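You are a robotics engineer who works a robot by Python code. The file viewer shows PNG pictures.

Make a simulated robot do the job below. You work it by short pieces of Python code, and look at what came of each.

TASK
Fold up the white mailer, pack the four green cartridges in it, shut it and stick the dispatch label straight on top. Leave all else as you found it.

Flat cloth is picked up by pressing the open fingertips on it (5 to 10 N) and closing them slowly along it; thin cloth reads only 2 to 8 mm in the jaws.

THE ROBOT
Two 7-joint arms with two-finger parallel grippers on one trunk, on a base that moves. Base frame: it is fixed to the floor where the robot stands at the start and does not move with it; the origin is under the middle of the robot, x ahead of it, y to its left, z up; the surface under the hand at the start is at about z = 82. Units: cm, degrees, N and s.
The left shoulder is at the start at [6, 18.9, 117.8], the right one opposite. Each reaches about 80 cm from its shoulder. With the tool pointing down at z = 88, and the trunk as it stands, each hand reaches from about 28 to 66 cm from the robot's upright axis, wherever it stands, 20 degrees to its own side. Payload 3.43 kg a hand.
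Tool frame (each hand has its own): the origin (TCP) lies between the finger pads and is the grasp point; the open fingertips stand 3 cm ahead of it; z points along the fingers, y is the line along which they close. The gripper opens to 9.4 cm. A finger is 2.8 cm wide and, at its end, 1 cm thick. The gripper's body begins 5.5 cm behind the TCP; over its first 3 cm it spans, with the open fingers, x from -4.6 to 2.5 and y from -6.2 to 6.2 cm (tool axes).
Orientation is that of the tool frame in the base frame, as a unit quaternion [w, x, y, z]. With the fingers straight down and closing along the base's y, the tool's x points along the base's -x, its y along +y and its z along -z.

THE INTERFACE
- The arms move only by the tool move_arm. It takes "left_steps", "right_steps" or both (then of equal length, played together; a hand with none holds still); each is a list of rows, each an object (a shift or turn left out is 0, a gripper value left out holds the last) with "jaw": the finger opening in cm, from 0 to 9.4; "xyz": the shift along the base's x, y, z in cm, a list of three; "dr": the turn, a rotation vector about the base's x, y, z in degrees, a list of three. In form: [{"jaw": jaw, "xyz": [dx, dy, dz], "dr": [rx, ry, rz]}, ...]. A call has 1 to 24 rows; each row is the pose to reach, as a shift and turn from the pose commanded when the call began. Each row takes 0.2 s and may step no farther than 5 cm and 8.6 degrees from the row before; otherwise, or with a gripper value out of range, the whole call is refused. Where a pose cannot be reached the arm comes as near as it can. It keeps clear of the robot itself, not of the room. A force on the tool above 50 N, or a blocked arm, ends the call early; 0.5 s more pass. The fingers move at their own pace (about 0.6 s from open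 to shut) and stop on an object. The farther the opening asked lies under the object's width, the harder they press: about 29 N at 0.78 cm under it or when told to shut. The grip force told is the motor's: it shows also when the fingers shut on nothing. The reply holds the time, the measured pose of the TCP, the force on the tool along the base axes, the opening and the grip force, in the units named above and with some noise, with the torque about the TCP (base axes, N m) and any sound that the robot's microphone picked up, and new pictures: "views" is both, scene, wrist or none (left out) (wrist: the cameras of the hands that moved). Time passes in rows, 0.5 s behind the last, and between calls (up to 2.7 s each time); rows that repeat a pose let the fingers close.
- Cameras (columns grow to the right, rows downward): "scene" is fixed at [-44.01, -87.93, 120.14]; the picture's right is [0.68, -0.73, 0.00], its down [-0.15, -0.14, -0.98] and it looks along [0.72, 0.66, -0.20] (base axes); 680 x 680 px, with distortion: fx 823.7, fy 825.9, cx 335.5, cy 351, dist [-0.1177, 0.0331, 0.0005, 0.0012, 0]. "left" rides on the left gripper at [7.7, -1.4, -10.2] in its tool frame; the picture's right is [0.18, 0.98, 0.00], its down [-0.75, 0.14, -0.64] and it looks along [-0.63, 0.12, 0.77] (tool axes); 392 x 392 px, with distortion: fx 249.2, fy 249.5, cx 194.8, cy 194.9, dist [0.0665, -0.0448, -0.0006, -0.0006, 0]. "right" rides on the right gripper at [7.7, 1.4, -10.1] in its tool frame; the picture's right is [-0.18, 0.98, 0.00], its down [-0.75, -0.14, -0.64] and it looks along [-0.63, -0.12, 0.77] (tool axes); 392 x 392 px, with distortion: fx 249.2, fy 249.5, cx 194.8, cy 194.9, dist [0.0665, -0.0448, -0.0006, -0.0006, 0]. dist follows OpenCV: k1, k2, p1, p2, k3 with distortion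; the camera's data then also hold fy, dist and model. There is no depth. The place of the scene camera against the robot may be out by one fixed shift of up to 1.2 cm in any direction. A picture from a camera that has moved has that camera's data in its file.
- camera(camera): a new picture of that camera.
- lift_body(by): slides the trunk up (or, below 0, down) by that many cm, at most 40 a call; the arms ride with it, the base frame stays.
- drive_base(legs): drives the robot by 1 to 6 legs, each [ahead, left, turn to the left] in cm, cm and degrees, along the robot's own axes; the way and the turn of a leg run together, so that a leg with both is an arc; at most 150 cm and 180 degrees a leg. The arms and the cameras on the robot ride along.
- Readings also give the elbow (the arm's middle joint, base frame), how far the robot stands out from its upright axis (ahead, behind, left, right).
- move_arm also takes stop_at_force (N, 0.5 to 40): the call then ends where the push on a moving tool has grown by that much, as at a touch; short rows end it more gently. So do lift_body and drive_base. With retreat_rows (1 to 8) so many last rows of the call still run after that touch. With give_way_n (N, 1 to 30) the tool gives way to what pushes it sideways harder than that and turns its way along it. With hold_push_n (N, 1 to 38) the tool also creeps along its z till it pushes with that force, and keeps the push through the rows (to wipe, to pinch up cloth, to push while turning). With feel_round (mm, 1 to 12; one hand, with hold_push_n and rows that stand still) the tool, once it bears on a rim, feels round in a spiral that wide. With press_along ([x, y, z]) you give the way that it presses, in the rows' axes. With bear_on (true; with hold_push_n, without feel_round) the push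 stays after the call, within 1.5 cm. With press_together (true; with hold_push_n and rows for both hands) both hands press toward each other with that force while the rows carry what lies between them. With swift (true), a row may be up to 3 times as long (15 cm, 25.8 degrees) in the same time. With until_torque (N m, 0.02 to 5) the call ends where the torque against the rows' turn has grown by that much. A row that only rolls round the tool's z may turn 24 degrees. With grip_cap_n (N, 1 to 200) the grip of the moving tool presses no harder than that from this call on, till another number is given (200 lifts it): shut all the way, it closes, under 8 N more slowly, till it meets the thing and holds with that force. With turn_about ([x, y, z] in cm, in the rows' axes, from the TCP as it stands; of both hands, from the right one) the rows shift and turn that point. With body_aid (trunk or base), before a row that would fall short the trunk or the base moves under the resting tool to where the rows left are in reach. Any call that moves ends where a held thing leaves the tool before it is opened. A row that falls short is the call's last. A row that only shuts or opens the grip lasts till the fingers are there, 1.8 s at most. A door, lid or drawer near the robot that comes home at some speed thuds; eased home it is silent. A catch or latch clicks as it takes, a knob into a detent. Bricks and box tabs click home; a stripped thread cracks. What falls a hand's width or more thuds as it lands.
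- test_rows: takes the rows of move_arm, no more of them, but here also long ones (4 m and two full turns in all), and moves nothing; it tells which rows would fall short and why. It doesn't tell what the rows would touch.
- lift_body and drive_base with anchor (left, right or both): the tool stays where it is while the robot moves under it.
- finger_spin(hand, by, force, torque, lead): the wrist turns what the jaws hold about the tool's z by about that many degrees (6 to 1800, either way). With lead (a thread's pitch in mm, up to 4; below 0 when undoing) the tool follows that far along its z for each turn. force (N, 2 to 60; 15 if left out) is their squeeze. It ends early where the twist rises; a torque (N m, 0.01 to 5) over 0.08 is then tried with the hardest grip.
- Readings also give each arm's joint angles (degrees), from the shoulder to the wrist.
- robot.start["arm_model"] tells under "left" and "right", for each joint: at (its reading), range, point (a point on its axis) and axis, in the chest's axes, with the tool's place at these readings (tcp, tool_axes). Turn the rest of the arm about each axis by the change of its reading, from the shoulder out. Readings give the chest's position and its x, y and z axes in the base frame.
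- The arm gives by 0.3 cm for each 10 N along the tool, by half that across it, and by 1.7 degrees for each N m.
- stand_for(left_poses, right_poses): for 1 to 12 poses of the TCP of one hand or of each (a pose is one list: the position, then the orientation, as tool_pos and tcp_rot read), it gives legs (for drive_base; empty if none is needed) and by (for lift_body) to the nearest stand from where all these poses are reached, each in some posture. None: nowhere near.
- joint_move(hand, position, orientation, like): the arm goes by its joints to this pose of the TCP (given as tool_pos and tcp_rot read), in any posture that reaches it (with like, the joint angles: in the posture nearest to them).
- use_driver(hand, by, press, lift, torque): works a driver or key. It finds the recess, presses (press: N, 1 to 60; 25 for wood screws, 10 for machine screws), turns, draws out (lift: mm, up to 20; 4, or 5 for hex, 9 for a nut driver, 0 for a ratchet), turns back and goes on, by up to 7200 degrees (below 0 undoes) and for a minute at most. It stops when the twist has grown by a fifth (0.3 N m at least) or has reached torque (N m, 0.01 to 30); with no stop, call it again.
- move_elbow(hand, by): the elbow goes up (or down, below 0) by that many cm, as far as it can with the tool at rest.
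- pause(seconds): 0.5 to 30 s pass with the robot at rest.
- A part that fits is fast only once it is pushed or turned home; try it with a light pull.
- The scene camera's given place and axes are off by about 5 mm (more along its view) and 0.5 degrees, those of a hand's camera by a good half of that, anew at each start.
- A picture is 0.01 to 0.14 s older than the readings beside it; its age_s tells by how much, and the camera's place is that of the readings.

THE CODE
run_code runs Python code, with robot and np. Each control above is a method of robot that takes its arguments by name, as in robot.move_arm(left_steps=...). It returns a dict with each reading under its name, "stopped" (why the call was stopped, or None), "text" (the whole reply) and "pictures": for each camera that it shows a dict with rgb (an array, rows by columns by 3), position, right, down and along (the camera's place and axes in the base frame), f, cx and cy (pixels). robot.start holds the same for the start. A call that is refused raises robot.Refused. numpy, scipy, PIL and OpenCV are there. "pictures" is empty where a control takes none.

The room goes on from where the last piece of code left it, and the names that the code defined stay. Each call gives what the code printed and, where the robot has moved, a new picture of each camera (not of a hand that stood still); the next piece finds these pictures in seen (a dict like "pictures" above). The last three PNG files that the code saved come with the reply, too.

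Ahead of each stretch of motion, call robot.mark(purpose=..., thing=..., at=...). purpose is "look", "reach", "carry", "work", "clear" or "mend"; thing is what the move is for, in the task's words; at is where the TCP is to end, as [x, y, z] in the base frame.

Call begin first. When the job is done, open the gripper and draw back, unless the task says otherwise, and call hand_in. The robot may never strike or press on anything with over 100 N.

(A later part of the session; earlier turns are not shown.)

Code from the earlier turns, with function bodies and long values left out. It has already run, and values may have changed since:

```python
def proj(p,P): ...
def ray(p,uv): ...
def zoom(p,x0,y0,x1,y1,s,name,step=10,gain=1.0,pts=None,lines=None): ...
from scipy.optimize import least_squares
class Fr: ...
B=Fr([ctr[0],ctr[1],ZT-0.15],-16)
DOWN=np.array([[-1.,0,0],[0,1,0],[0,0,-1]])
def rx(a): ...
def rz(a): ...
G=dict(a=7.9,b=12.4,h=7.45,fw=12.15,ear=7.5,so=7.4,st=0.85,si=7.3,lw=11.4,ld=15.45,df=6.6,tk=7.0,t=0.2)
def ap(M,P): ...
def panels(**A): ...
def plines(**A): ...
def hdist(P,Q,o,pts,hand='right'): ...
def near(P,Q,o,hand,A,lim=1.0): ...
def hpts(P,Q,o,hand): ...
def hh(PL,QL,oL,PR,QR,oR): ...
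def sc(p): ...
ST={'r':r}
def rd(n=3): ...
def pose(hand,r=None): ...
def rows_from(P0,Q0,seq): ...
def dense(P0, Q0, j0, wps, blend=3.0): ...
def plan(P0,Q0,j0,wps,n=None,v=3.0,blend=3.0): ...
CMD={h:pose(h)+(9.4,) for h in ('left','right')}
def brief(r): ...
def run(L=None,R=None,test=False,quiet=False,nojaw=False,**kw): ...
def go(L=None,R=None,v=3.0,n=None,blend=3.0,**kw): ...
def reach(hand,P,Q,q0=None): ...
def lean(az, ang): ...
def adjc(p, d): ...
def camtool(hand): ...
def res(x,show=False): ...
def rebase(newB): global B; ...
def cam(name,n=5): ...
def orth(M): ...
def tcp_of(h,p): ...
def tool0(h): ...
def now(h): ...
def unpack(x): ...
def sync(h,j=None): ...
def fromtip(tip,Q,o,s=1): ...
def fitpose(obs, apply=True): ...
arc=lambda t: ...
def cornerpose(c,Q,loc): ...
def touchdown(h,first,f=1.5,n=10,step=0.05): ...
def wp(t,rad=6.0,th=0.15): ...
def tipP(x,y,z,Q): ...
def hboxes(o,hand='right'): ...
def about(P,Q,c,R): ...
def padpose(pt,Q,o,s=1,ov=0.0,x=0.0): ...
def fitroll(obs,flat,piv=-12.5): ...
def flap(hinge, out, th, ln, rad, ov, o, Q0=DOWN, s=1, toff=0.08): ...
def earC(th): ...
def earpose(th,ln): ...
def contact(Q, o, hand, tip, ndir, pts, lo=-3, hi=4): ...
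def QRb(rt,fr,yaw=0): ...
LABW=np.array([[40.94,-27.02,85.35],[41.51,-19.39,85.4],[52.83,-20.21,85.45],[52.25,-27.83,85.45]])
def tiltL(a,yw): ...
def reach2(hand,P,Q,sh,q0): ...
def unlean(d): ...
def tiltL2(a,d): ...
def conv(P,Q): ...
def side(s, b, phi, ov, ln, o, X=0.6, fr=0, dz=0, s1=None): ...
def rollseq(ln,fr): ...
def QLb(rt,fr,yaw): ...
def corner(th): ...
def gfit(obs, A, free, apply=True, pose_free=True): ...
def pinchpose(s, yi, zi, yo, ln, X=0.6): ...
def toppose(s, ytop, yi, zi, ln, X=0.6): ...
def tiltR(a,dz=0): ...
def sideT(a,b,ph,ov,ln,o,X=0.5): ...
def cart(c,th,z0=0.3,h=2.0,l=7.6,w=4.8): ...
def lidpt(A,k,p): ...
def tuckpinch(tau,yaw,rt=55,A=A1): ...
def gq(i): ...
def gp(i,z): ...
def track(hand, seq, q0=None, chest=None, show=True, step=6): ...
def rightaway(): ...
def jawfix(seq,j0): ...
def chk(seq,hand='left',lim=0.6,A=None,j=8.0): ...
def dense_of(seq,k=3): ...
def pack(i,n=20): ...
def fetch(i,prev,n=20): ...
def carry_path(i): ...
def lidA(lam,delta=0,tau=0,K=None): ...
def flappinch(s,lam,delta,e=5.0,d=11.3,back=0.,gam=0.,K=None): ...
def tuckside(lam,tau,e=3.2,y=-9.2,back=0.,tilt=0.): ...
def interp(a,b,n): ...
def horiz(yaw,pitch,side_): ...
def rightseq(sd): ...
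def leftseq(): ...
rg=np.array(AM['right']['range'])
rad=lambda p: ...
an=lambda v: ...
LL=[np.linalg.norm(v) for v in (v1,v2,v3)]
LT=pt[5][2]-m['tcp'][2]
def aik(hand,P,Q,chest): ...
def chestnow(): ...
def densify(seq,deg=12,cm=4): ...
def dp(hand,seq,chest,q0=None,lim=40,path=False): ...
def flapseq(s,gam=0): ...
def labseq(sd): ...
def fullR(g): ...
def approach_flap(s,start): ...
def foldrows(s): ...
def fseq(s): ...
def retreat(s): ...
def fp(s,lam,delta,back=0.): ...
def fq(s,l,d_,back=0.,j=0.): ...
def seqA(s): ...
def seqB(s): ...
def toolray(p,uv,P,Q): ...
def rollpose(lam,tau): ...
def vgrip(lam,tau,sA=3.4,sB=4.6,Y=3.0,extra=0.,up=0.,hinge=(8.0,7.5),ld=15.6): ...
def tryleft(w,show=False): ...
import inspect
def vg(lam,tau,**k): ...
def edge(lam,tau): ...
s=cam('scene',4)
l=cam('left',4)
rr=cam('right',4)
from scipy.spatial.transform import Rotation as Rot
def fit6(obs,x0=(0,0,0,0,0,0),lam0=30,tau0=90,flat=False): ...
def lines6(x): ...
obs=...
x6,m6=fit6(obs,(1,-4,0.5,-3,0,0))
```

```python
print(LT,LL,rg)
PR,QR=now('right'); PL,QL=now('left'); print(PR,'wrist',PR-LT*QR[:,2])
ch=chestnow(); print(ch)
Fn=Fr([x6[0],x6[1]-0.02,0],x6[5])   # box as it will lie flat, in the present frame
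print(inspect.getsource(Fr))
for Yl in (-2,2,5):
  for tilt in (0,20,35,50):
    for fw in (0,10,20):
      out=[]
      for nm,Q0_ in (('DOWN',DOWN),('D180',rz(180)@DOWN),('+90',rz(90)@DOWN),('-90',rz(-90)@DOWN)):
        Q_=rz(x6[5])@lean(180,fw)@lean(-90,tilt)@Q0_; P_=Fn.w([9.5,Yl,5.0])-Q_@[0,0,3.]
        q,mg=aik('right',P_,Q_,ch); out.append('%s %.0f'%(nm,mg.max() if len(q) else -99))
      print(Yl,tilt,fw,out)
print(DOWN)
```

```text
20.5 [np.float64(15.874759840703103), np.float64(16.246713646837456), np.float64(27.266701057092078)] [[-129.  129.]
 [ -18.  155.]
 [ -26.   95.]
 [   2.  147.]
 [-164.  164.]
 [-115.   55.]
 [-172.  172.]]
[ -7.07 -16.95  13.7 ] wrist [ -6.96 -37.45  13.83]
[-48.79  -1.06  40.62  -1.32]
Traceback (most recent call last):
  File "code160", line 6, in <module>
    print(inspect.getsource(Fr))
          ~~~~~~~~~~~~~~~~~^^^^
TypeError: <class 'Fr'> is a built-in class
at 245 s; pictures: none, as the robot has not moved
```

```python
for Yl in (-2,2,5):
  for tilt in (0,20,35,50):
    for fw in (0,10,20):
      out=[]
      for nm,Q0_ in (('DOWN',DOWN),('D180',rz(180)@DOWN),('+90',rz(90)@DOWN),('-90',rz(-90)@DOWN)):
        Q_=rz(x6[5])@lean(180,fw)@lean(-90,tilt)@Q0_; P_=Fn.w([9.5,Yl,5.0])-Q_@[0,0,3.]
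        q,mg=aik('right',P_,Q_,ch); out.append('%s %.0f'%(nm,mg.max() if len(q) else -99))
      print(Yl,tilt,fw,out)
print(DOWN)
```

```text
-2 0 0 ['DOWN 1', 'D180 1', '+90 1', '-90 1']
-2 0 10 ['DOWN 20', 'D180 15', '+90 20', '-90 20']
-2 0 20 ['DOWN 20', 'D180 20', '+90 20', '-90 20']
-2 20 0 ['DOWN 9', 'D180 12', '+90 12', '-90 12']
-2 20 10 ['DOWN 20', 'D180 20', '+90 20', '-90 20']
-2 20 20 ['DOWN 20', 'D180 20', '+90 20', '-90 20']
-2 35 0 ['DOWN 20', 'D180 20', '+90 20', '-90 20']
-2 35 10 ['DOWN 20', 'D180 20', '+90 20', '-90 20']
-2 35 20 ['DOWN 20', 'D180 20', '+90 20', '-90 20']
-2 50 0 ['DOWN 20', 'D180 20', '+90 20', '-90 20']
-2 50 10 ['DOWN 20', 'D180 20', '+90 20', '-90 20']
-2 50 20 ['DOWN 20', 'D180 20', '+90 20', '-90 19']
2 0 0 ['DOWN -5', 'D180 -5', '+90 -5', '-90 -5']
2 0 10 ['DOWN 18', 'D180 18', '+90 18', '-90 18']
2 0 20 ['DOWN 20', 'D180 20', '+90 20', '-90 20']
2 20 0 ['DOWN 7', 'D180 10', '+90 10', '-90 10']
2 20 10 ['DOWN 20', 'D180 20', '+90 20', '-90 20']
2 20 20 ['DOWN 20', 'D180 20', '+90 20', '-90 20']
2 35 0 ['DOWN 16', 'D180 20', '+90 20', '-90 20']
2 35 10 ['DOWN 20', 'D180 20', '+90 20', '-90 20']
2 35 20 ['DOWN 20', 'D180 20', '+90 20', '-90 20']
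2 50 0 ['DOWN 20', 'D180 20', '+90 20', '-90 20']
2 50 10 ['DOWN 20', 'D180 20', '+90 20', '-90 20']
2 50 20 ['DOWN 20', 'D180 20', '+90 20', '-90 20']
5 0 0 ['DOWN -99', 'D180 -99', '+90 -99', '-90 -99']
5 0 10 ['DOWN 14', 'D180 14', '+90 14', '-90 14']
5 0 20 ['DOWN 20', 'D180 20', '+90 20', '-90 20']
5 20 0 ['DOWN 6', 'D180 10', '+90 10', '-90 10']
5 20 10 ['DOWN 20', 'D180 19', '+90 20', '-90 20']
5 20 20 ['DOWN 20', 'D180 20', '+90 20', '-90 20']
5 35 0 ['DOWN 12', 'D180 20', '+90 20', '-90 20']
5 35 10 ['DOWN 20', 'D180 20', '+90 20', '-90 20']
5 35 20 ['DOWN 20', 'D180 20', '+90 20', '-90 20']
5 50 0 ['DOWN 20', 'D180 20', '+90 20', '-90 20']
5 50 10 ['DOWN 20', 'D180 20', '+90 20', '-90 20']
5 50 20 ['DOWN 20', 'D180 20', '+90 20', '-90 20']
[[-1.  0.  0.]
 [ 0.  1.  0.]
 [ 0.  0. -1.]]
at 245 s; pictures: none, as the robot has not moved
```

```python
rebase(Fr(B.w([x6[0],x6[1]-0.02,0]),B.a+x6[5]))
ch=chestnow(); PR,QR=now('right'); PL,QL=now('left'); print(ch,PR,PL,CMD['right'][0])
LB=B.l(LABW); print(LB.round(2))
qR=np.array(ST['r']['right_joint angles']); qL=np.array(ST['r']['left_joint angles'])
def sidepose(lam,tau,e,ytip,off,pitch):
    panels(**lidA(lam,90,tau)); M=panels.fr['tuck']; ex=M[:3,0]
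    Q_=np.c_[-ex,np.cross([0,1.,0],-ex),[0,1.,0]]; Q_=rx(-pitch)@Q_
    return ap(M,[e,ytip,off])-Q_@[0,0,3.],Q_
print('tip now',PR+QR@[0,0,3.],QR.round(2))
p1=sidepose(25.5,77,3.9,-10.6,-0.1,5); p2=sidepose(25.5,77,3.9,-12.6,-0.1,10)
print(p1[0],p1[1].round(2),p1[0]+3*p1[1][:,2]); 
for p in (p1,p2): print('wrist',p[0]-LT*p[1][:,2])
ln0=(LB[0]+LB[1])/2; ld=(LB[2]+LB[3])/2-ln0; ld[2]=0; ld/=np.linalg.norm(ld); lyaw=np.degrees(np.arctan2(ld[1],ld[0])); print(ln0,lyaw)
for nm,Q0_ in (('DOWN',DOWN),('D180',rz(180)@DOWN),('+90',rz(90)@DOWN),('-90',rz(-90)@DOWN)):
  for tilt in (25,40):
    Qb=lean(180,8)@lean(-90,tilt)@Q0_; Pb=tipP(9.6,6.0,5.5,Qb)
    mid=interp(p2,(Pb,Qb),2)[0]; mid=(np.array([4,-17,17.]),mid[1])
    a=densify([(PR,QR),p1,p2,mid,(Pb+[1,-2,6],Qb),(Pb,Qb)])
    for sd in (1,-1):
        ls=labseq(sd); b=densify([(Pb,Qb),(Pb+[1,-3,8],Qb),(ls[0][0]+[0,0,6],ls[0][1]),ls[0]])
        m,q=dp('right',a+b[1:]+ls[1:],ch,q0=qR,path=True)
        print(nm,tilt,sd,'m %.0f'%m,'turn %.0f %.0f'%(np.degrees(Rot.from_matrix(Qb@QR.T).magnitude()),np.degrees(Rot.from_matrix(Qb@ls[0][1].T).magnitude())),None if q is None else (np.abs(np.diff(q,axis=0)).sum(0).round(),q[len(a)-1].round()), near(Pb,Qb,0.,'right',lidA(32,90,90),0.5))
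```

```text
[-50.53  -0.07  40.62   2.92] [ -7.76 -12.84  13.7 ] [-8.89  8.09 14.89] [ -7.72 -13.    13.73]
[[ -1.1  -44.77   7.32]
 [ -3.06 -37.37   7.37]
 [  7.9  -34.44   7.42]
 [  9.85 -41.83   7.42]]
tip now [-8.   -9.85 13.68] [[ 0.54  0.84 -0.08]
 [ 0.05  0.06  1.  ]
 [ 0.84 -0.55 -0.01]]
[ -8.68 -13.59  11.53] [[ 0.62  0.78  0.  ]
 [ 0.07 -0.05  1.  ]
 [ 0.78 -0.62 -0.09]] [ -8.68 -10.6   11.27]
wrist [ -8.68 -34.01  13.32]
wrist [ -8.68 -35.74  15.35]
[ -2.08 -41.07   7.34] 15.014734663019096
DOWN 25 1 m -99 turn 137 92 (array([236., 275., 486., 790., 581., 503., 603.]), array([ -13.,   65.,   35.,   30., -145.,  -40.,  170.])) ['tip-K -0.1', 'fin-K -0.2', 'tip-lid -0.1', 'fin-lid -0.2']
DOWN 25 -1 m -99 turn 137 136 (array([236., 371., 459., 699., 629., 525., 734.]), array([ -13.,   64.,   46.,   14., -149.,  -46.,  174.])) ['tip-K -0.1', 'fin-K -0.2', 'tip-lid -0.1', 'fin-lid -0.2']
DOWN 40 1 m -99 turn 134 85 (array([224., 346., 498., 727., 546., 491., 627.]), array([  -8.,  107.,   27.,  -37., -140.,  -72.,  179.])) ['tip-K -0.1', 'fin-K -0.2', 'body-K 0.4', 'tip-lid -0.1', 'fin-lid -0.2', 'body-lid -0.1', 'cam-lid -0.2']
DOWN 40 -1 m -99 turn 134 144 (array([224., 397., 449., 655., 591., 514., 754.]), array([  -8.,   78.,   52.,  -16., -135.,  -59.,  166.])) ['tip-K -0.1', 'fin-K -0.2', 'body-K 0.4', 'tip-lid -0.1', 'fin-lid -0.2', 'body-lid -0.1', 'cam-lid -0.2']
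D180 25 1 m -99 turn 82 136 (array([236., 295., 444., 634., 460., 456., 542.]), array([-13.,  66.,  29.,  37.,  36.,  39., 168.])) ['tip-K -0.1', 'fin-K -0.2', 'tip-lid -0.1', 'fin-lid -0.2', 'body-lid 0.3']
D180 25 -1 m 15 turn 82 92 (array([236., 159., 138., 142., 252., 164., 252.]), array([ -13.,   68.,   23.,   43., -142.,  -37.,  -14.])) ['tip-K -0.1', 'fin-K -0.2', 'tip-lid -0.1', 'fin-lid -0.2', 'body-lid 0.3']
D180 40 1 m -99 turn 71 144 (array([224., 425., 464., 666., 498., 456., 638.]), array([ -8.,  88.,  46., -29.,  43.,  65., 172.])) ['tip-K -0.1', 'fin-K -0.2', 'body-K 0.4', 'tip-lid -0.1', 'fin-lid -0.2', 'body-lid -0.9']
D180 40 -1 m 15 turn 71 85 (array([224., 146., 134., 125., 212., 134., 209.]), array([  -8.,   74.,   18.,   46., -119.,  -44.,  -39.])) ['tip-K -0.1', 'fin-K -0.2', 'body-K 0.4', 'tip-lid -0.1', 'fin-lid -0.2', 'body-lid -0.9']
+90 25 1 m 15 turn 148 154 (array([236., 153., 144., 132., 282., 163., 320.]), array([ -13.,   71.,   14.,   51., -141.,  -36.,   74.])) ['tip-K 0.3', 'fin-K -0.3', 'tip-lid 0.3', 'fin-lid -0.3', 'body-lid 0.4']
+90 25 -1 m 15 turn 148 82 (array([236., 190., 155., 162., 335., 202., 409.]), array([ -13.,   71.,   14.,   51., -141.,  -36.,   74.])) ['tip-K 0.3', 'fin-K -0.3', 'tip-lid 0.3', 'fin-lid -0.3', 'body-lid 0.4']
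+90 40 1 m 15 turn 145 145 (array([224., 141., 127., 123., 232., 134., 292.]), array([  -8.,   71.,   26.,   39., -121.,  -45.,   54.])) ['tip-K 0.3', 'fin-K -0.3', 'cam-K 0.3', 'tip-lid 0.3', 'fin-lid -0.3', 'body-lid -0.6', 'cam-lid -0.4', 'cam-dR 0.3']
+90 40 -1 m 15 turn 145 84 (array([224., 173., 139., 148., 261., 159., 373.]), array([  -8.,   74.,   18.,   46., -119.,  -44.,   51.])) ['tip-K 0.3', 'fin-K -0.3', 'cam-K 0.3', 'tip-lid 0.3', 'fin-lid -0.3', 'body-lid -0.6', 'cam-lid -0.4', 'cam-dR 0.3']
-90 25 1 m -99 turn 75 82 (array([236., 330., 465., 755., 499., 473., 552.]), array([-13.,  64.,  46.,  14.,  31.,  46.,  84.])) ['tip-K 0.3', 'fin-K -0.3', 'tip-lid 0.3', 'fin-lid -0.3', 'body-lid -0.1']
-90 25 -1 m 15 turn 75 154 (array([236., 127., 128., 128., 236., 143., 142.]), array([ -13.,   68.,   23.,   43., -142.,  -37., -104.])) ['tip-K 0.3', 'fin-K -0.3', 'tip-lid 0.3', 'fin-lid -0.3', 'body-lid -0.1']
-90 40 1 m -99 turn 63 84 (array([224., 376., 480., 669., 494., 437., 576.]), array([ -8., 107.,  27., -37.,  40.,  72.,  89.])) ['tip-K 0.3', 'fin-K -0.3', 'tip-lid 0.3', 'fin-lid -0.3', 'body-lid -1.2']
-90 40 -1 m 15 turn 63 145 (array([224., 119., 110., 129., 208., 128., 122.]), array([  -8.,   70.,   32.,   33., -123.,  -47., -124.])) ['tip-K 0.3', 'fin-K -0.3', 'tip-lid 0.3', 'fin-lid -0.3', 'body-lid -1.2']
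at 245 s; pictures: none, as the robot has not moved
```

```python
o_=Fn.l(m6('tuck',(0,0,0))); Mx=np.c_[Fn.l(m6('tuck',(1,0,0)))-o_,Fn.l(m6('tuck',(0,1,0)))-o_,Fn.l(m6('tuck',(0,0,1)))-o_]
for nm,v in (('tip top',[1.35,0.345,3]),('tip low',[-1.35,0.345,3]),('back top',[1.35,1.345,2.3])): print(nm,(Mx.T@(PR+QR@np.array(v)-o_)).round(2))
for nm,v in (('A',[0,2.55,3]),('B',[0,-2.55,3])): print(nm,(Mx.T@(PL+QL@np.array(v)-o_)).round(2))
for nm,v in (('tip top',[1.35,0.55,3]),('tip low',[-1.35,0.55,3]),('back top',[1.35,1.55,2.3])):
    panels(**lidA(25.5,90,77)); M=panels.fr['tuck']; print('p1',nm,(M[:3,:3].T@(p1[0]+p1[1]@np.array(v)-M[:3,3])).round(2))
zoom(rr,175,105,255,205,10,'a.png',gain=1.5)
```

```text
tip top [  3.03 -10.61  -0.05]
tip low [  5.72 -10.61  -0.09]
back top [  3.05 -11.21   1.02]
A [1.77 7.53 1.37]
B [ 6.43  7.39 -0.7 ]
p1 tip top [  2.55 -10.54   0.45]
p1 tip low [  5.25 -10.72   0.45]
p1 back top [  2.5  -11.29   1.41]
at 245 s; pictures: a.png
```

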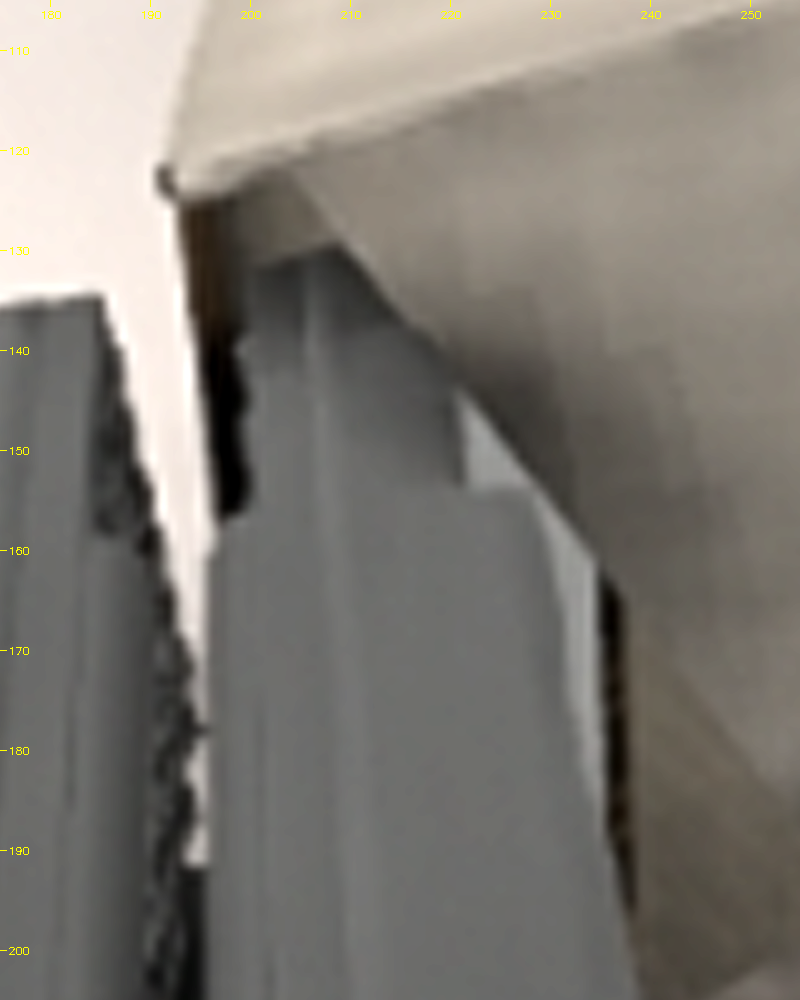

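```python
panels(**lidA(x6[6],90,x6[7],K=x6[8]))
o_=Fn.l(m6('tuck',(0,0,0))); Mx=np.c_[Fn.l(m6('tuck',(1,0,0)))-o_,Fn.l(m6('tuck',(0,1,0)))-o_,Fn.l(m6('tuck',(0,0,1)))-o_]
for nm,v in (('tip top',[1.35,0.345,3]),('tip low',[-1.35,0.345,3]),('back top',[1.35,1.345,2.3])): print(nm,(Mx.T@(PR+QR@np.array(v)-o_)).round(2))
for nm,v in (('A',[0,2.55,3]),('B',[0,-2.55,3])): print(nm,(Mx.T@(PL+QL@np.array(v)-o_)).round(2))
# where the dust flap's front edge is, from the right camera, on the plane of the flap
n_=Mx[:,1]; p_=o_+Mx[:,1]*(-11.45)
rr=cam('right',4)
for uv in ((203,121),(221,143),(235,162),(262,195)):
    d_=ray(rr,uv); d_=d_[1] if isinstance(d_,tuple) else d_
    c_=rr['position']; X_=c_+d_*((p_-c_)@n_)/(d_@n_); print(uv,(Mx.T@(X_-o_)).round(2))
```

```text
tip top [  0.93 -10.61   0.05]
tip low [  3.63 -10.61   0.24]
back top [  0.86 -11.21   1.11]
A [-0.44  7.53  1.35]
B [ 4.38  7.39 -0.3 ]
Traceback (most recent call last):
  File "code164", line 11, in <module>
    c_=rr['position']; X_=c_+d_*((p_-c_)@n_)/(d_@n_); print(uv,(Mx.T@(X_-o_)).round(2))
                                                                ~~~~^^~~~~~~
ValueError: matmul: Input operand 1 has a mismatch in its core dimension 0, with gufunc signature (n?,k),(k,m?)->(n?,m?) (size 1 is different from 3)
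at 245 s; pictures: none, as the robot has not moved
```

```python
for uv in ((203,121),(221,143),(235,162),(262,195)):
    d_=np.array(ray(rr,uv)).reshape(-1,3)[-1]
    c_=rr['position']; X_=c_+d_*((p_-c_)@n_)/(d_@n_); print(uv,(Mx.T@(X_-o_)).round(2))
```

```text
(203, 121) [ -0.08 -11.45   0.45]
(221, 143) [  1.28 -11.45   1.32]
(235, 162) [  2.58 -11.45   2.07]
(262, 195) [  5.21 -11.45   3.74]
at 245 s; pictures: none, as the robot has not moved
```

```python
P0,Q0,_=CMD['right']
pa=sidepose(25.5,77.5,2.3,-10.6,-0.25,2); p1=sidepose(25.5,77.5,3.9,-10.6,-0.12,5); p2=sidepose(25.5,77.5,3.9,-13.2,-0.12,10)
dlt=P0-PR
R=[(p+dlt*0,q,0.7) for p,q in interp((P0,Q0),pa,4)]
R+=[(p,q,j) for (p,q),j in zip(interp(pa,p1,3),(0.7,0.7,1.1))]
R+=[(p1[0]+(p2[0]-p1[0])*u,interp(p1,p2,10)[int(u*10)-1][1],1.1) for u in (0.1,0.35,0.65,0.9,1.0)]
for a in R: print((a[0]+3*a[1][:,2]).round(2),a[2])
run(R=R,test=True)
robot.mark(purpose="mend",thing="white mailer: set its lifted end down and free the right finger",at=B.w(R[-1][0]).tolist())
r=run(R=R)
s=cam('scene',4); l=cam('left',4); rr=cam('right',4)
zoom(s,215,305,385,435,5.5,'a.png',gain=1.3,lines=plines(**lidA(25.5,90,77.5)))
zoom(l,90,10,320,250,4,'c.png',gain=1.3,lines=plines(**lidA(25.5,90,77.5)))
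```

```text
[ -7.91 -10.16  13.45] 0.7
[ -7.87 -10.3   13.17] 0.7
[ -7.83 -10.45  12.88] 0.7
[ -7.78 -10.6   12.6 ] 0.7
[ -8.08 -10.6   12.15] 0.7
[ -8.37 -10.6   11.71] 0.7
[ -8.67 -10.6   11.26] 1.1
[ -8.67 -10.86  11.26] 1.1
[ -8.67 -11.51  11.27] 1.1
[ -8.67 -12.29  11.27] 1.1
[ -8.67 -12.94  11.26] 1.1
[ -8.67 -13.2   11.26] 1.1
every row is in reach
t=248.6 stopped=None
 left P=[-8.73  8.03 14.88] z=[ 0.55  0.04 -0.83] y=[0.83 0.06 0.56] F=[-1.84  0.42  1.  ] T=[-0.01  0.03 -0.02] open=5.07 grip=0.3
 right P=[ -8.72 -16.07  11.86] z=[ 0.    0.99 -0.17] y=[ 0.79 -0.11 -0.6 ] F=[-0.97 -0.55  0.6 ] T=[ 0.02 -0.    0.01] open=1.06 grip=0.0
 right joints allow a turn about the tool's z of: [300.0, -60.0] | stops so far: 1, the hardest at 72 N
at 249 s; pictures: scene, right, a.png, c.png
```

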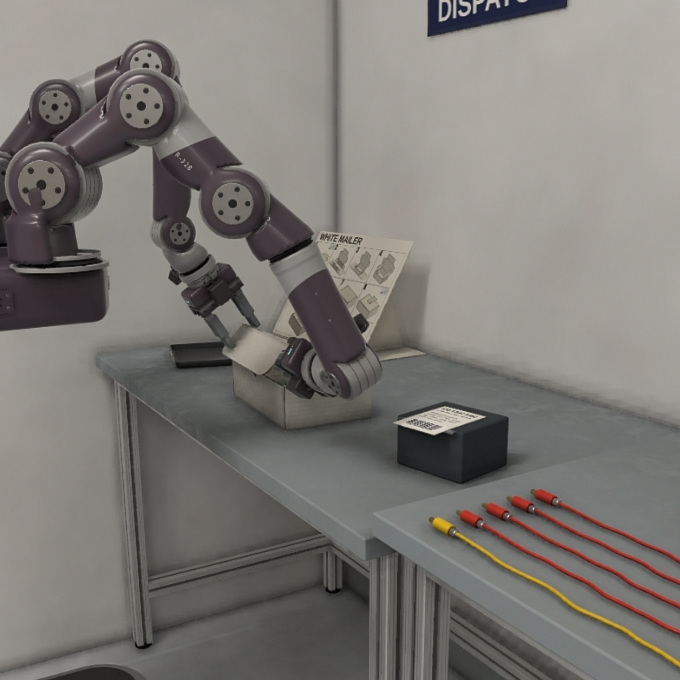

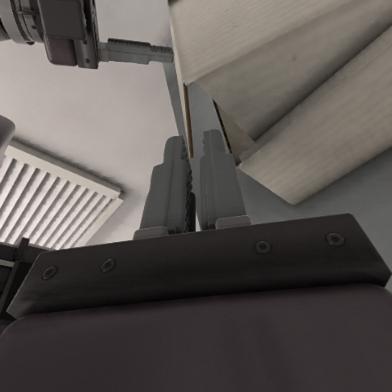

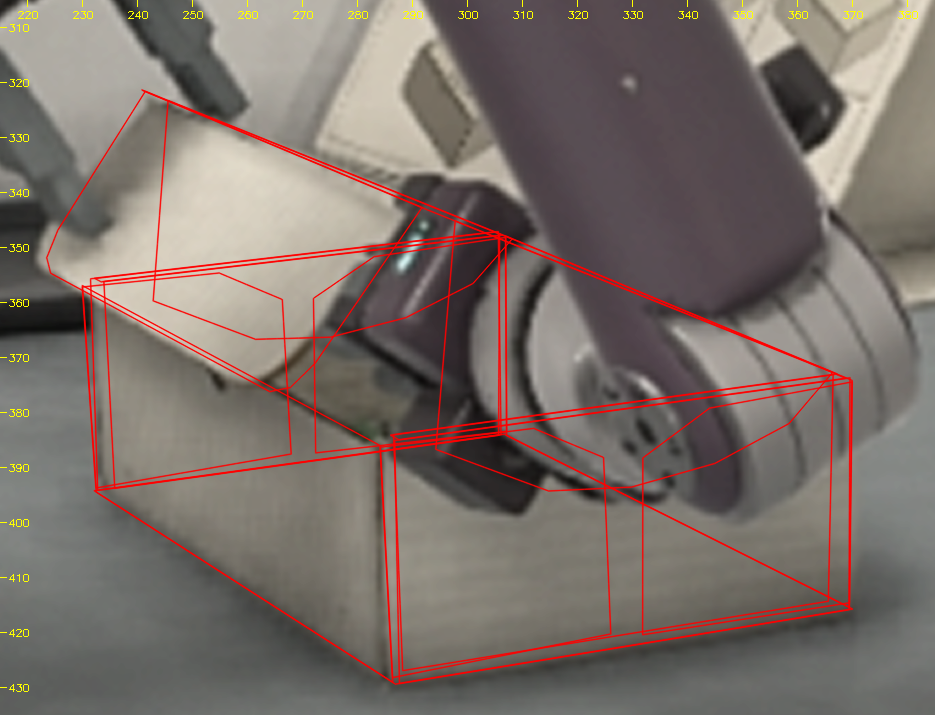

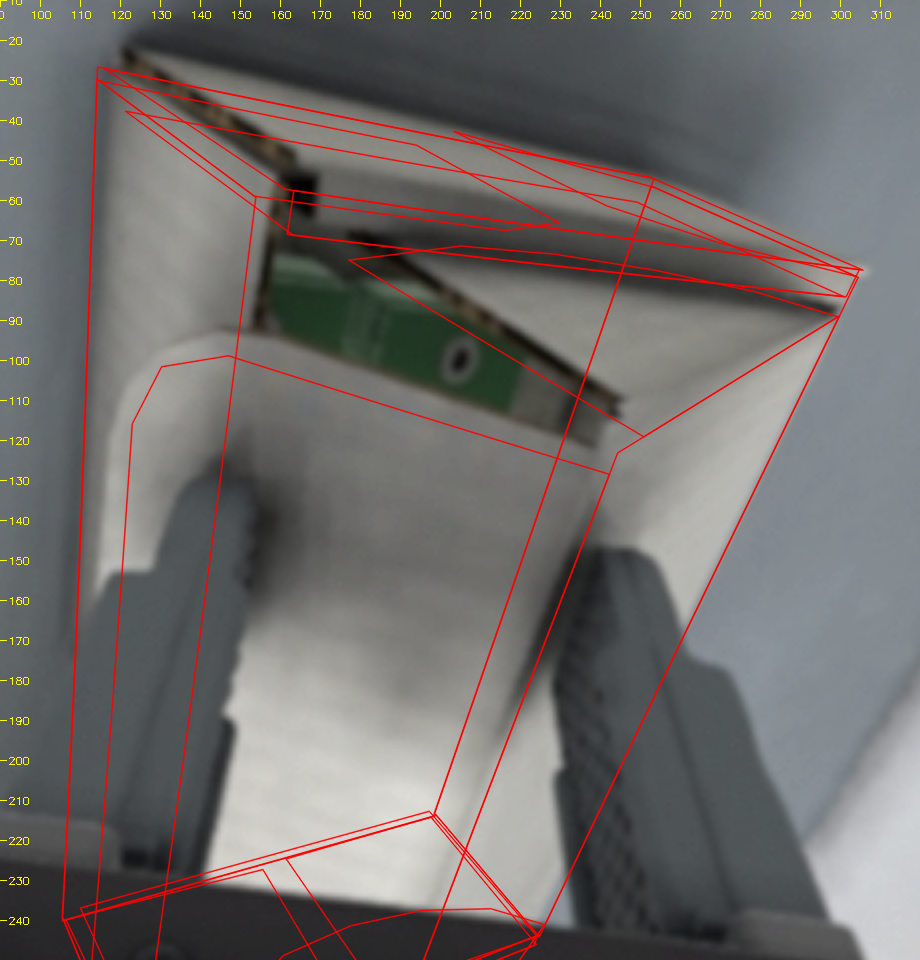

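```python
zoom(s,215,305,385,435,5.5,'a.png',gain=1.3)
zoom(rr,150,0,392,230,3.8,'b.png',gain=1.2,lines=plines(**lidA(25.5,90,77.5)))
zoom(l,100,10,320,250,4,'c.png',gain=1.3)
```

```text
at 249 s; pictures: a.png, b.png, c.png
```

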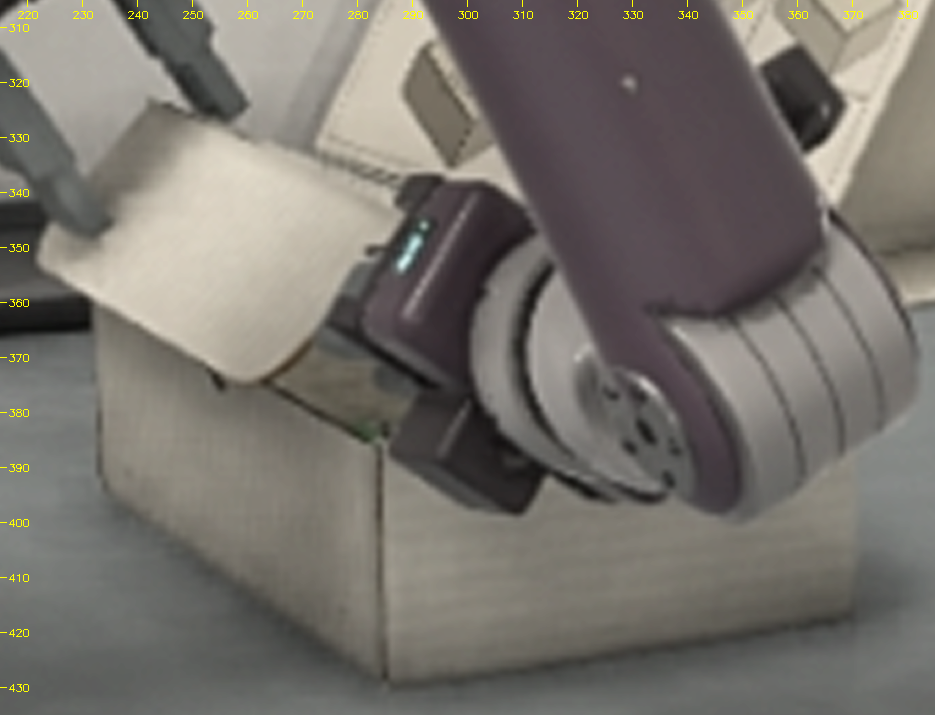

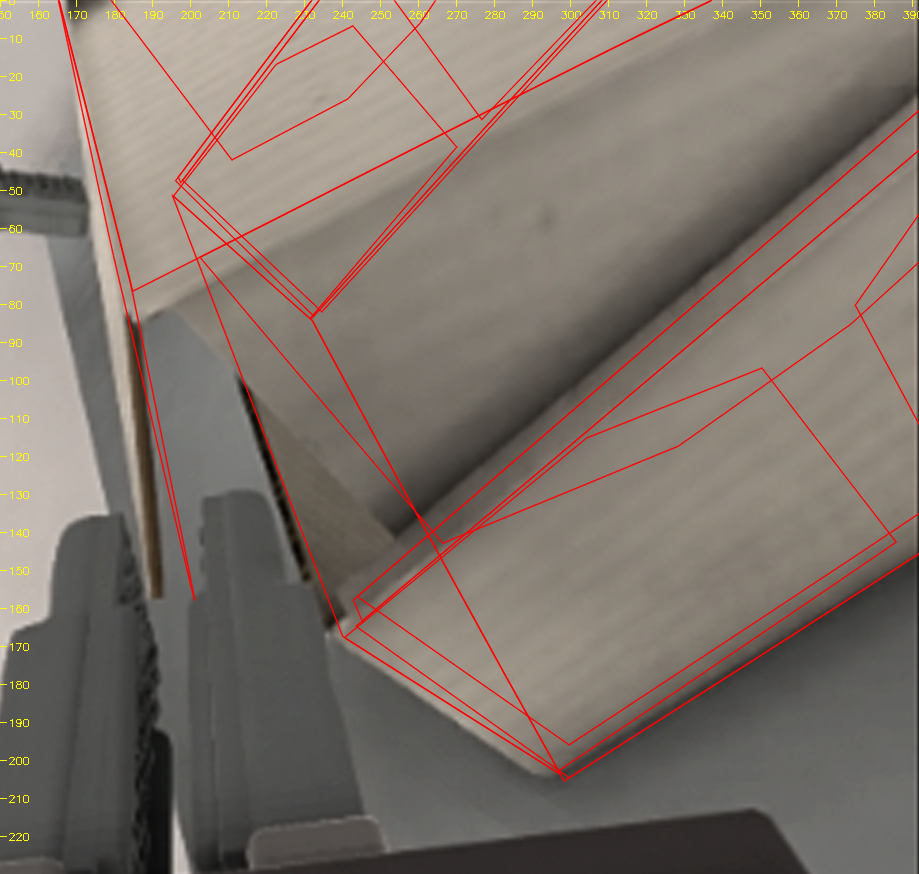

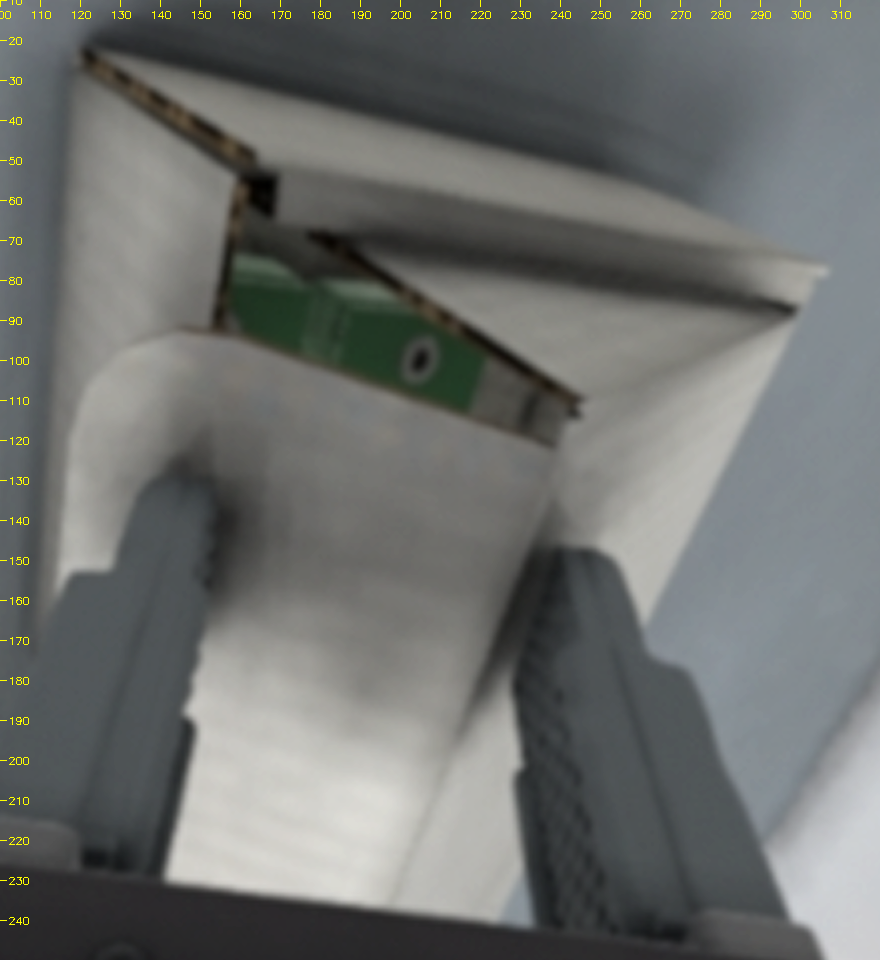

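```python
obs=[(s,'base',(-8.06,12.4,-0.08),(233.7,393.7)),(s,'base',(-8.06,-12.45,-0.08),(285.4,429.3)),(s,'base',(8.06,-12.6,-0.08),(370.3,416.7)),
(s,'F',(7.4,12.35,0),(284,386)),(s,'tuck',(0,11.1,-0.08),(242,323)),(s,'tuck',[(7,-9,0),(7,9,0)],(230,359)),(s,'tuck',[(7,-9,0),(7,9,0)],(252,372)),
(l,'base',(-8.0,12.4,-0.0),(120.5,23),.5),(l,'F',(7.4,-12.35,0),(160,54.5),.5),(l,'K',(7.4,12.35,0),(305,77.5),.5),(l,'lid',(15.75,11.4,0),(244,112),.5),(l,'tuck',[(7,-9,0),(7,9,0)],(116,140),.5),
(rr,'lid',(15.75,-11.2,-0.08),(184,83.5),.3),(rr,'base',(-7.9,-12.6,-0.08),(293,204),.3),(rr,'F',(7.4,12.35,0),(237,165),.3),(rr,'tuck',[(2,-11,0),(6,-10.7,0)],(190.5,150),.3)]
x6,m6=fit6(obs,(0,0,0,0,0,0),25,76,flat=True)
rebase(Fr(B.w([x6[0],x6[1],0]),B.a+x6[5])); lam0,tau0=x6[6:8]
PL,QL=now('left'); PR,QR=now('right'); ch=chestnow()
panels(**lidA(lam0,90,tau0)); M=panels.fr['tuck']; ML=panels.fr['lid']
for nm,v in (('A',[0,2.55,3]),('B',[0,-2.55,3])):
    p=PL+QL@np.array(v); print(nm,p.round(2),'tuck',(M[:3,:3].T@(p-M[:3,3])).round(2),'lid',(ML[:3,:3].T@(p-ML[:3,3])).round(2))
print(QL.round(2),PR)
qR=np.array(ST['r']['right_joint angles'])
for tilt in (20,25,30):
  for fw in (0,3,6):
    Qb=lean(180,fw)@lean(-90,tilt)@rz(180)@DOWN; Pb=tipP(9.65,5.5,5.9,Qb)
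    q,mg=aik('right',Pb,Qb,ch); print(tilt,fw,'%.0f'%(mg.max() if len(q) else -99),near(Pb,Qb,0.,'right',lidA(33,90,90),1.0))
```

```text
x [ 0.19  0.17 -0.   -0.    0.   -1.28 23.89 70.05 90.06] 
res [-0.2  0.3 -0.5 -0.  -0.1 -0.5 -1.2 -0.4 -0.6  0.   0.1 -0.  -0.2  0.5  0.8 -0.8  1.   0.8  0.   1.1  0.5  0.3 -0.8  1.4 -0.1  0.3  0.1  0.6  0.3
 -0.1 -0.   0. ]
A [-5.49  8.03 13.69] tuck [-0.48  8.03  0.74] lid [14.89  8.03 -0.2 ]
B [-9.72  7.63 10.87] tuck [ 4.48  7.63 -0.36] lid [17.61  7.63  4.09]
[[-0.1   0.83  0.55]
 [ 1.    0.08  0.06]
 [ 0.    0.55 -0.83]] [ -8.58 -16.42  11.83]
20 0 9 ['tip-K 0.3', 'fin-K 0.3', 'tip-lid 0.3', 'fin-lid 0.3']
20 3 11 ['tip-K 0.2', 'fin-K 0.1', 'tip-lid 0.2', 'fin-lid 0.1']
20 6 13 ['tip-K 0.1', 'fin-K 0.1', 'tip-lid 0.1', 'fin-lid 0.0']
25 0 16 ['tip-K 0.3', 'fin-K 0.2', 'tip-lid 0.3', 'fin-lid 0.2']
25 3 19 ['tip-K 0.2', 'fin-K 0.1', 'tip-lid 0.2', 'fin-lid 0.1', 'body-lid 1.0']
25 6 20 ['tip-K 0.1', 'fin-K -0.0', 'tip-lid 0.1', 'fin-lid -0.0', 'body-lid 0.6']
30 0 20 ['tip-K 0.3', 'fin-K 0.2', 'tip-lid 0.3', 'fin-lid 0.2', 'body-lid 0.6']
30 3 20 ['tip-K 0.2', 'fin-K 0.1', 'tip-lid 0.2', 'fin-lid 0.1', 'body-lid 0.3']
30 6 20 ['tip-K 0.1', 'fin-K -0.0', 'tip-lid 0.1', 'fin-lid -0.0', 'body-lid 0.1']
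at 249 s; pictures: none, as the robot has not moved
```

```python
sync('right',1.1); P0,Q0,j0=CMD['right']
Qb=lean(180,2)@lean(-90,25)@rz(180)@DOWN
qs=interp((P0,Q0),(P0,Qb),10); Qi=lambda u:qs[int(round(u*10))-1][1]
wps=[(tipP(-4,-15,13.8,Qi(0.2)),Qi(0.2),1.1),(tipP(5,-11,14.0,Qi(0.6)),Qi(0.6),1.1),(tipP(10.6,-1,11.5,Qi(0.9)),Qi(0.9),1.1),(tipP(10.4,5.0,6.6,Qb),Qb,1.1)]
R=plan(P0,Q0,j0,wps,n=16)
R+=[(tipP(10.0,5.4,6.0,Qb),Qb,1.1),(tipP(9.6,5.5,5.9,Qb),Qb,1.1)]
A_=lidA(lam0,90,tau0)
chk(dense_of(R),'right',0.9,A_)
print('hand-hand',min(hh(PL,QL,5.1,p,q,1.1) for p,q,_ in R))
print(dp('right',[(p,q) for p,q,_ in R],ch,q0=qR))
print([ (p-LT*q[:,2]).round(0) for p,q,_ in R[:6]])
t=run(R=R,test=True)
```

```text
[10.3  5.1  6.4] ['tip-K 0.8', 'fin-K 0.8', 'tip-lid 0.8', 'fin-lid 0.8']
[10.1  5.3  6.2] ['tip-K 0.7', 'fin-K 0.6', 'tip-lid 0.7', 'fin-lid 0.6']
[10.   5.4  6. ] ['tip-K 0.6', 'fin-K 0.5', 'tip-lid 0.6', 'fin-lid 0.5']
[9.9 5.4 6. ] ['tip-K 0.4', 'fin-K 0.3', 'tip-lid 0.4', 'fin-lid 0.3']
[9.7 5.5 5.9] ['tip-K 0.3', 'fin-K 0.2', 'tip-lid 0.3', 'fin-lid 0.2']
[9.6 5.5 5.9] ['tip-K 0.1', 'fin-K 0.0', 'tip-lid 0.1', 'fin-lid 0.0']
hand-hand 9.285016776772764
16.498358052211596
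[array([ -8., -37.,  16.]), array([ -7., -37.,  18.]), array([ -6., -37.,  21.]), array([ -5., -36.,  23.]), array([ -3., -35.,  24.]), array([ -2., -33.,  26.])]
every row is in reach
at 249 s; pictures: scene
```

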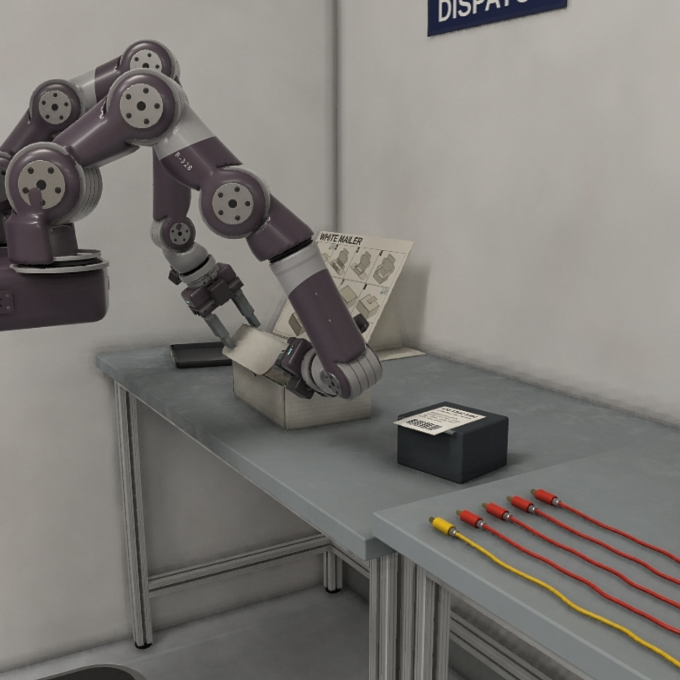

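```python
robot.mark(purpose="reach",thing="white mailer: back its rear wall while the tuck goes in",at=B.w(R[-1][0]).tolist())
r=run(R=R)
s=cam('scene',4); l=cam('left',4); rr=cam('right',4)
zoom(s,215,305,385,435,5.5,'a.png',gain=1.3,lines=plines(**A_))
zoom(rr,0,0,392,260,2.5,'b.png',gain=1.2,lines=plines(**A_))
```

```text
t=253.2 stopped=None
 left P=[-9.25  7.67 14.81] z=[ 0.55  0.05 -0.83] y=[0.83 0.08 0.55] F=[-1.02 -0.7   1.4 ] T=[-0.05  0.04 -0.01] open=5.05 grip=0.4
 right P=[9.69 4.33 8.72] z=[ 0.03  0.43 -0.9 ] y=[ 0.02 -0.9  -0.43] F=[-0.82 -0.09  0.4 ] T=[ 0.02 -0.02  0.02] open=1.06 grip=0.1
 right joints allow a turn about the tool's z of: [180.0, -170.0] | stops so far: 1, the hardest at 72 N
at 253 s; pictures: scene, right, a.png, b.png
```

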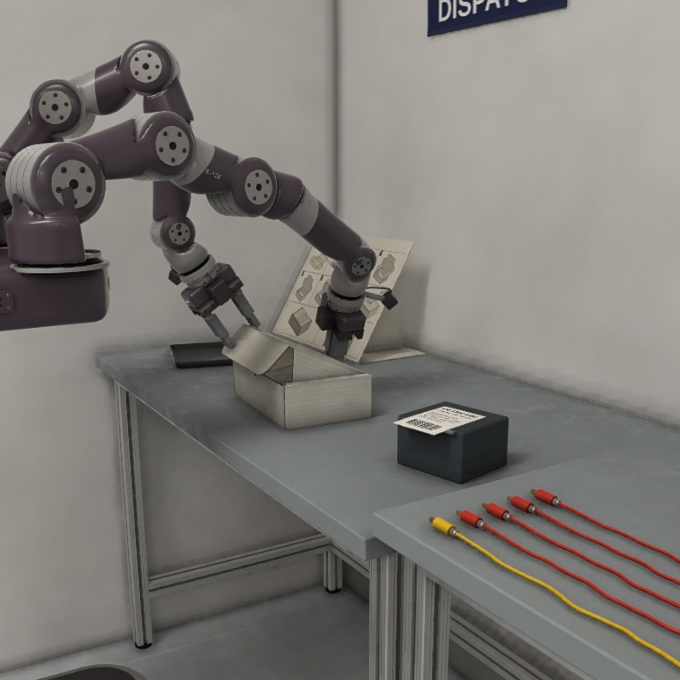

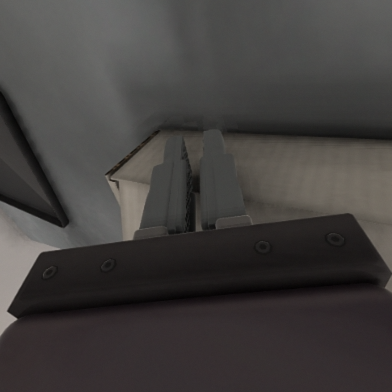

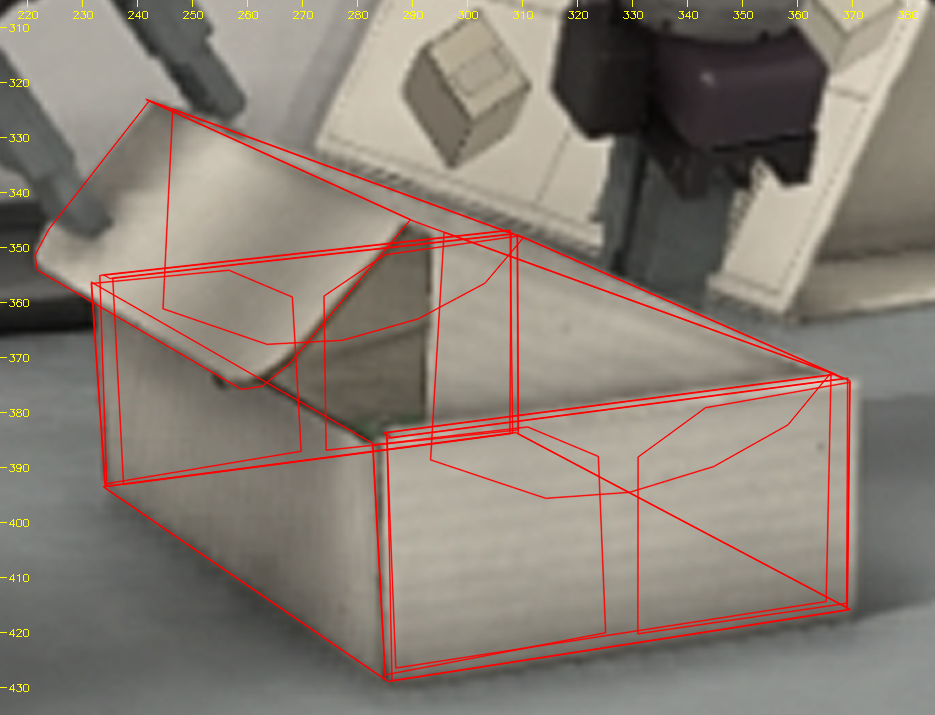

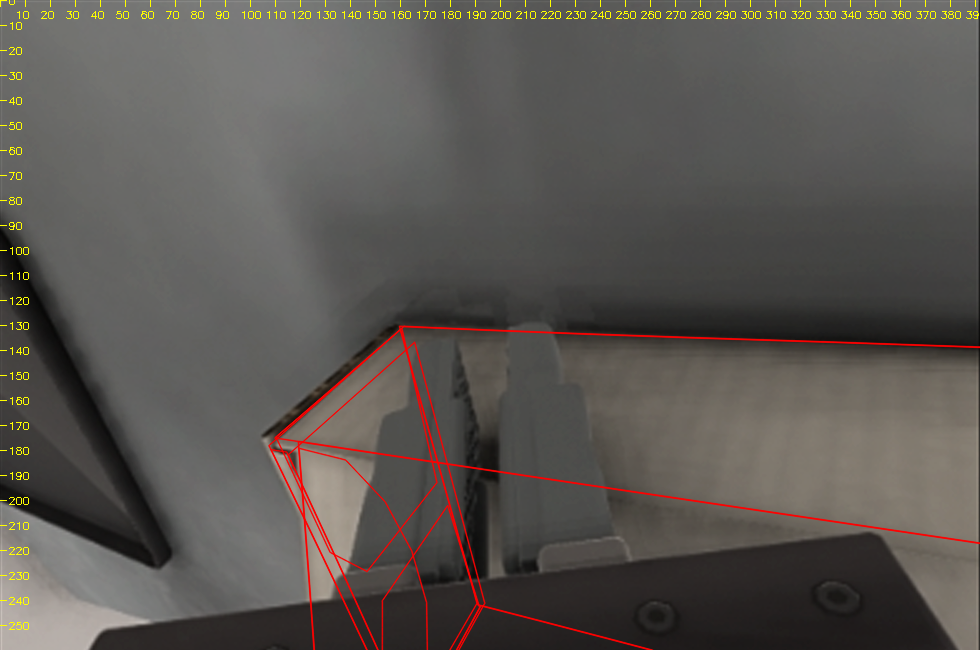

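```python
sync('right',1.1); sync('left',5.09)
PL,QL,_=CMD['left']; PR,QR,_=CMD['right']
def bpose(X,Z,o,phi,Y=7.3):
    f=np.radians(phi); y=np.array([np.cos(f),0,np.sin(f)]); x=np.array([0,1.,0]); Q_=np.c_[x,y,np.cross(x,y)]
    return np.array([X,Y,Z])-Q_@[0,-o/2,3.],Q_,o
B0=PL+QL@[0,-5.05/2,3]; print(B0)
Qe=bpose(0,0,5,33)[1]; qs=interp((PL,QL),(PL,Qe),4)
L=[]
for i,(X_,Z_,o) in enumerate(((B0[0]+0.05,B0[2]+0.02,5.09),(-9.4,10.92,5.5),(-8.9,10.97,5.5),(-8.3,11.0,5.5),(-7.7,11.03,5.5),(-7.2,11.05,5.5),(-6.95,11.05,5.5),(-6.87,11.05,5.5))):
    Q_=qs[min(i,3)][1]; L.append((np.array([X_,B0[1],Z_])-Q_@[0,-o/2,3.],Q_,o))
R=[(PR+[-0.15,0,0],QR,1.1)]+[(PR+[-0.3,0,0],QR,1.1)]*7
run(L,R,test=True)
robot.mark(purpose="work",thing="white mailer: push the tuck flap inside the front wall",at=B.w(L[-1][0]).tolist())
r=run(L,R)
s=cam('scene',4); l=cam('left',4); rr=cam('right',4)
A_=lidA(29.8,90,106)
zoom(s,215,305,385,435,5.5,'a.png',gain=1.3,lines=plines(**A_))
zoom(l,100,10,320,250,4,'b.png',gain=1.3,lines=plines(**A_))
zoom(l,100,10,320,250,4,'c.png',gain=1.3)
```

```text
[-9.81  7.78 10.9 ]
every row is in reach
t=254.8 stopped=None
 left P=[-6.21  7.72 15.14] z=[ 0.54 -0.   -0.84] y=[ 0.84 -0.01  0.54] F=[-4.78 -0.07  2.4 ] T=[ 0.02  0.19 -0.04] open=5.50 grip=2.1
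 right P=[9.48 4.19 8.74] z=[ 0.03  0.42 -0.91] y=[ 0.02 -0.91 -0.42] F=[ 5.03 -0.9  -1.3 ] T=[ 0.03 -0.1  -0.05] open=1.04 grip=0.1
 left joints allow a turn about the tool's z of: [80.0, -270.0] | right joints allow a turn about the tool's z of: [180.0, -170.0] | stops so far: 1, the hardest at 72 N
at 255 s; pictures: scene, left, a.png, b.png, c.png
```

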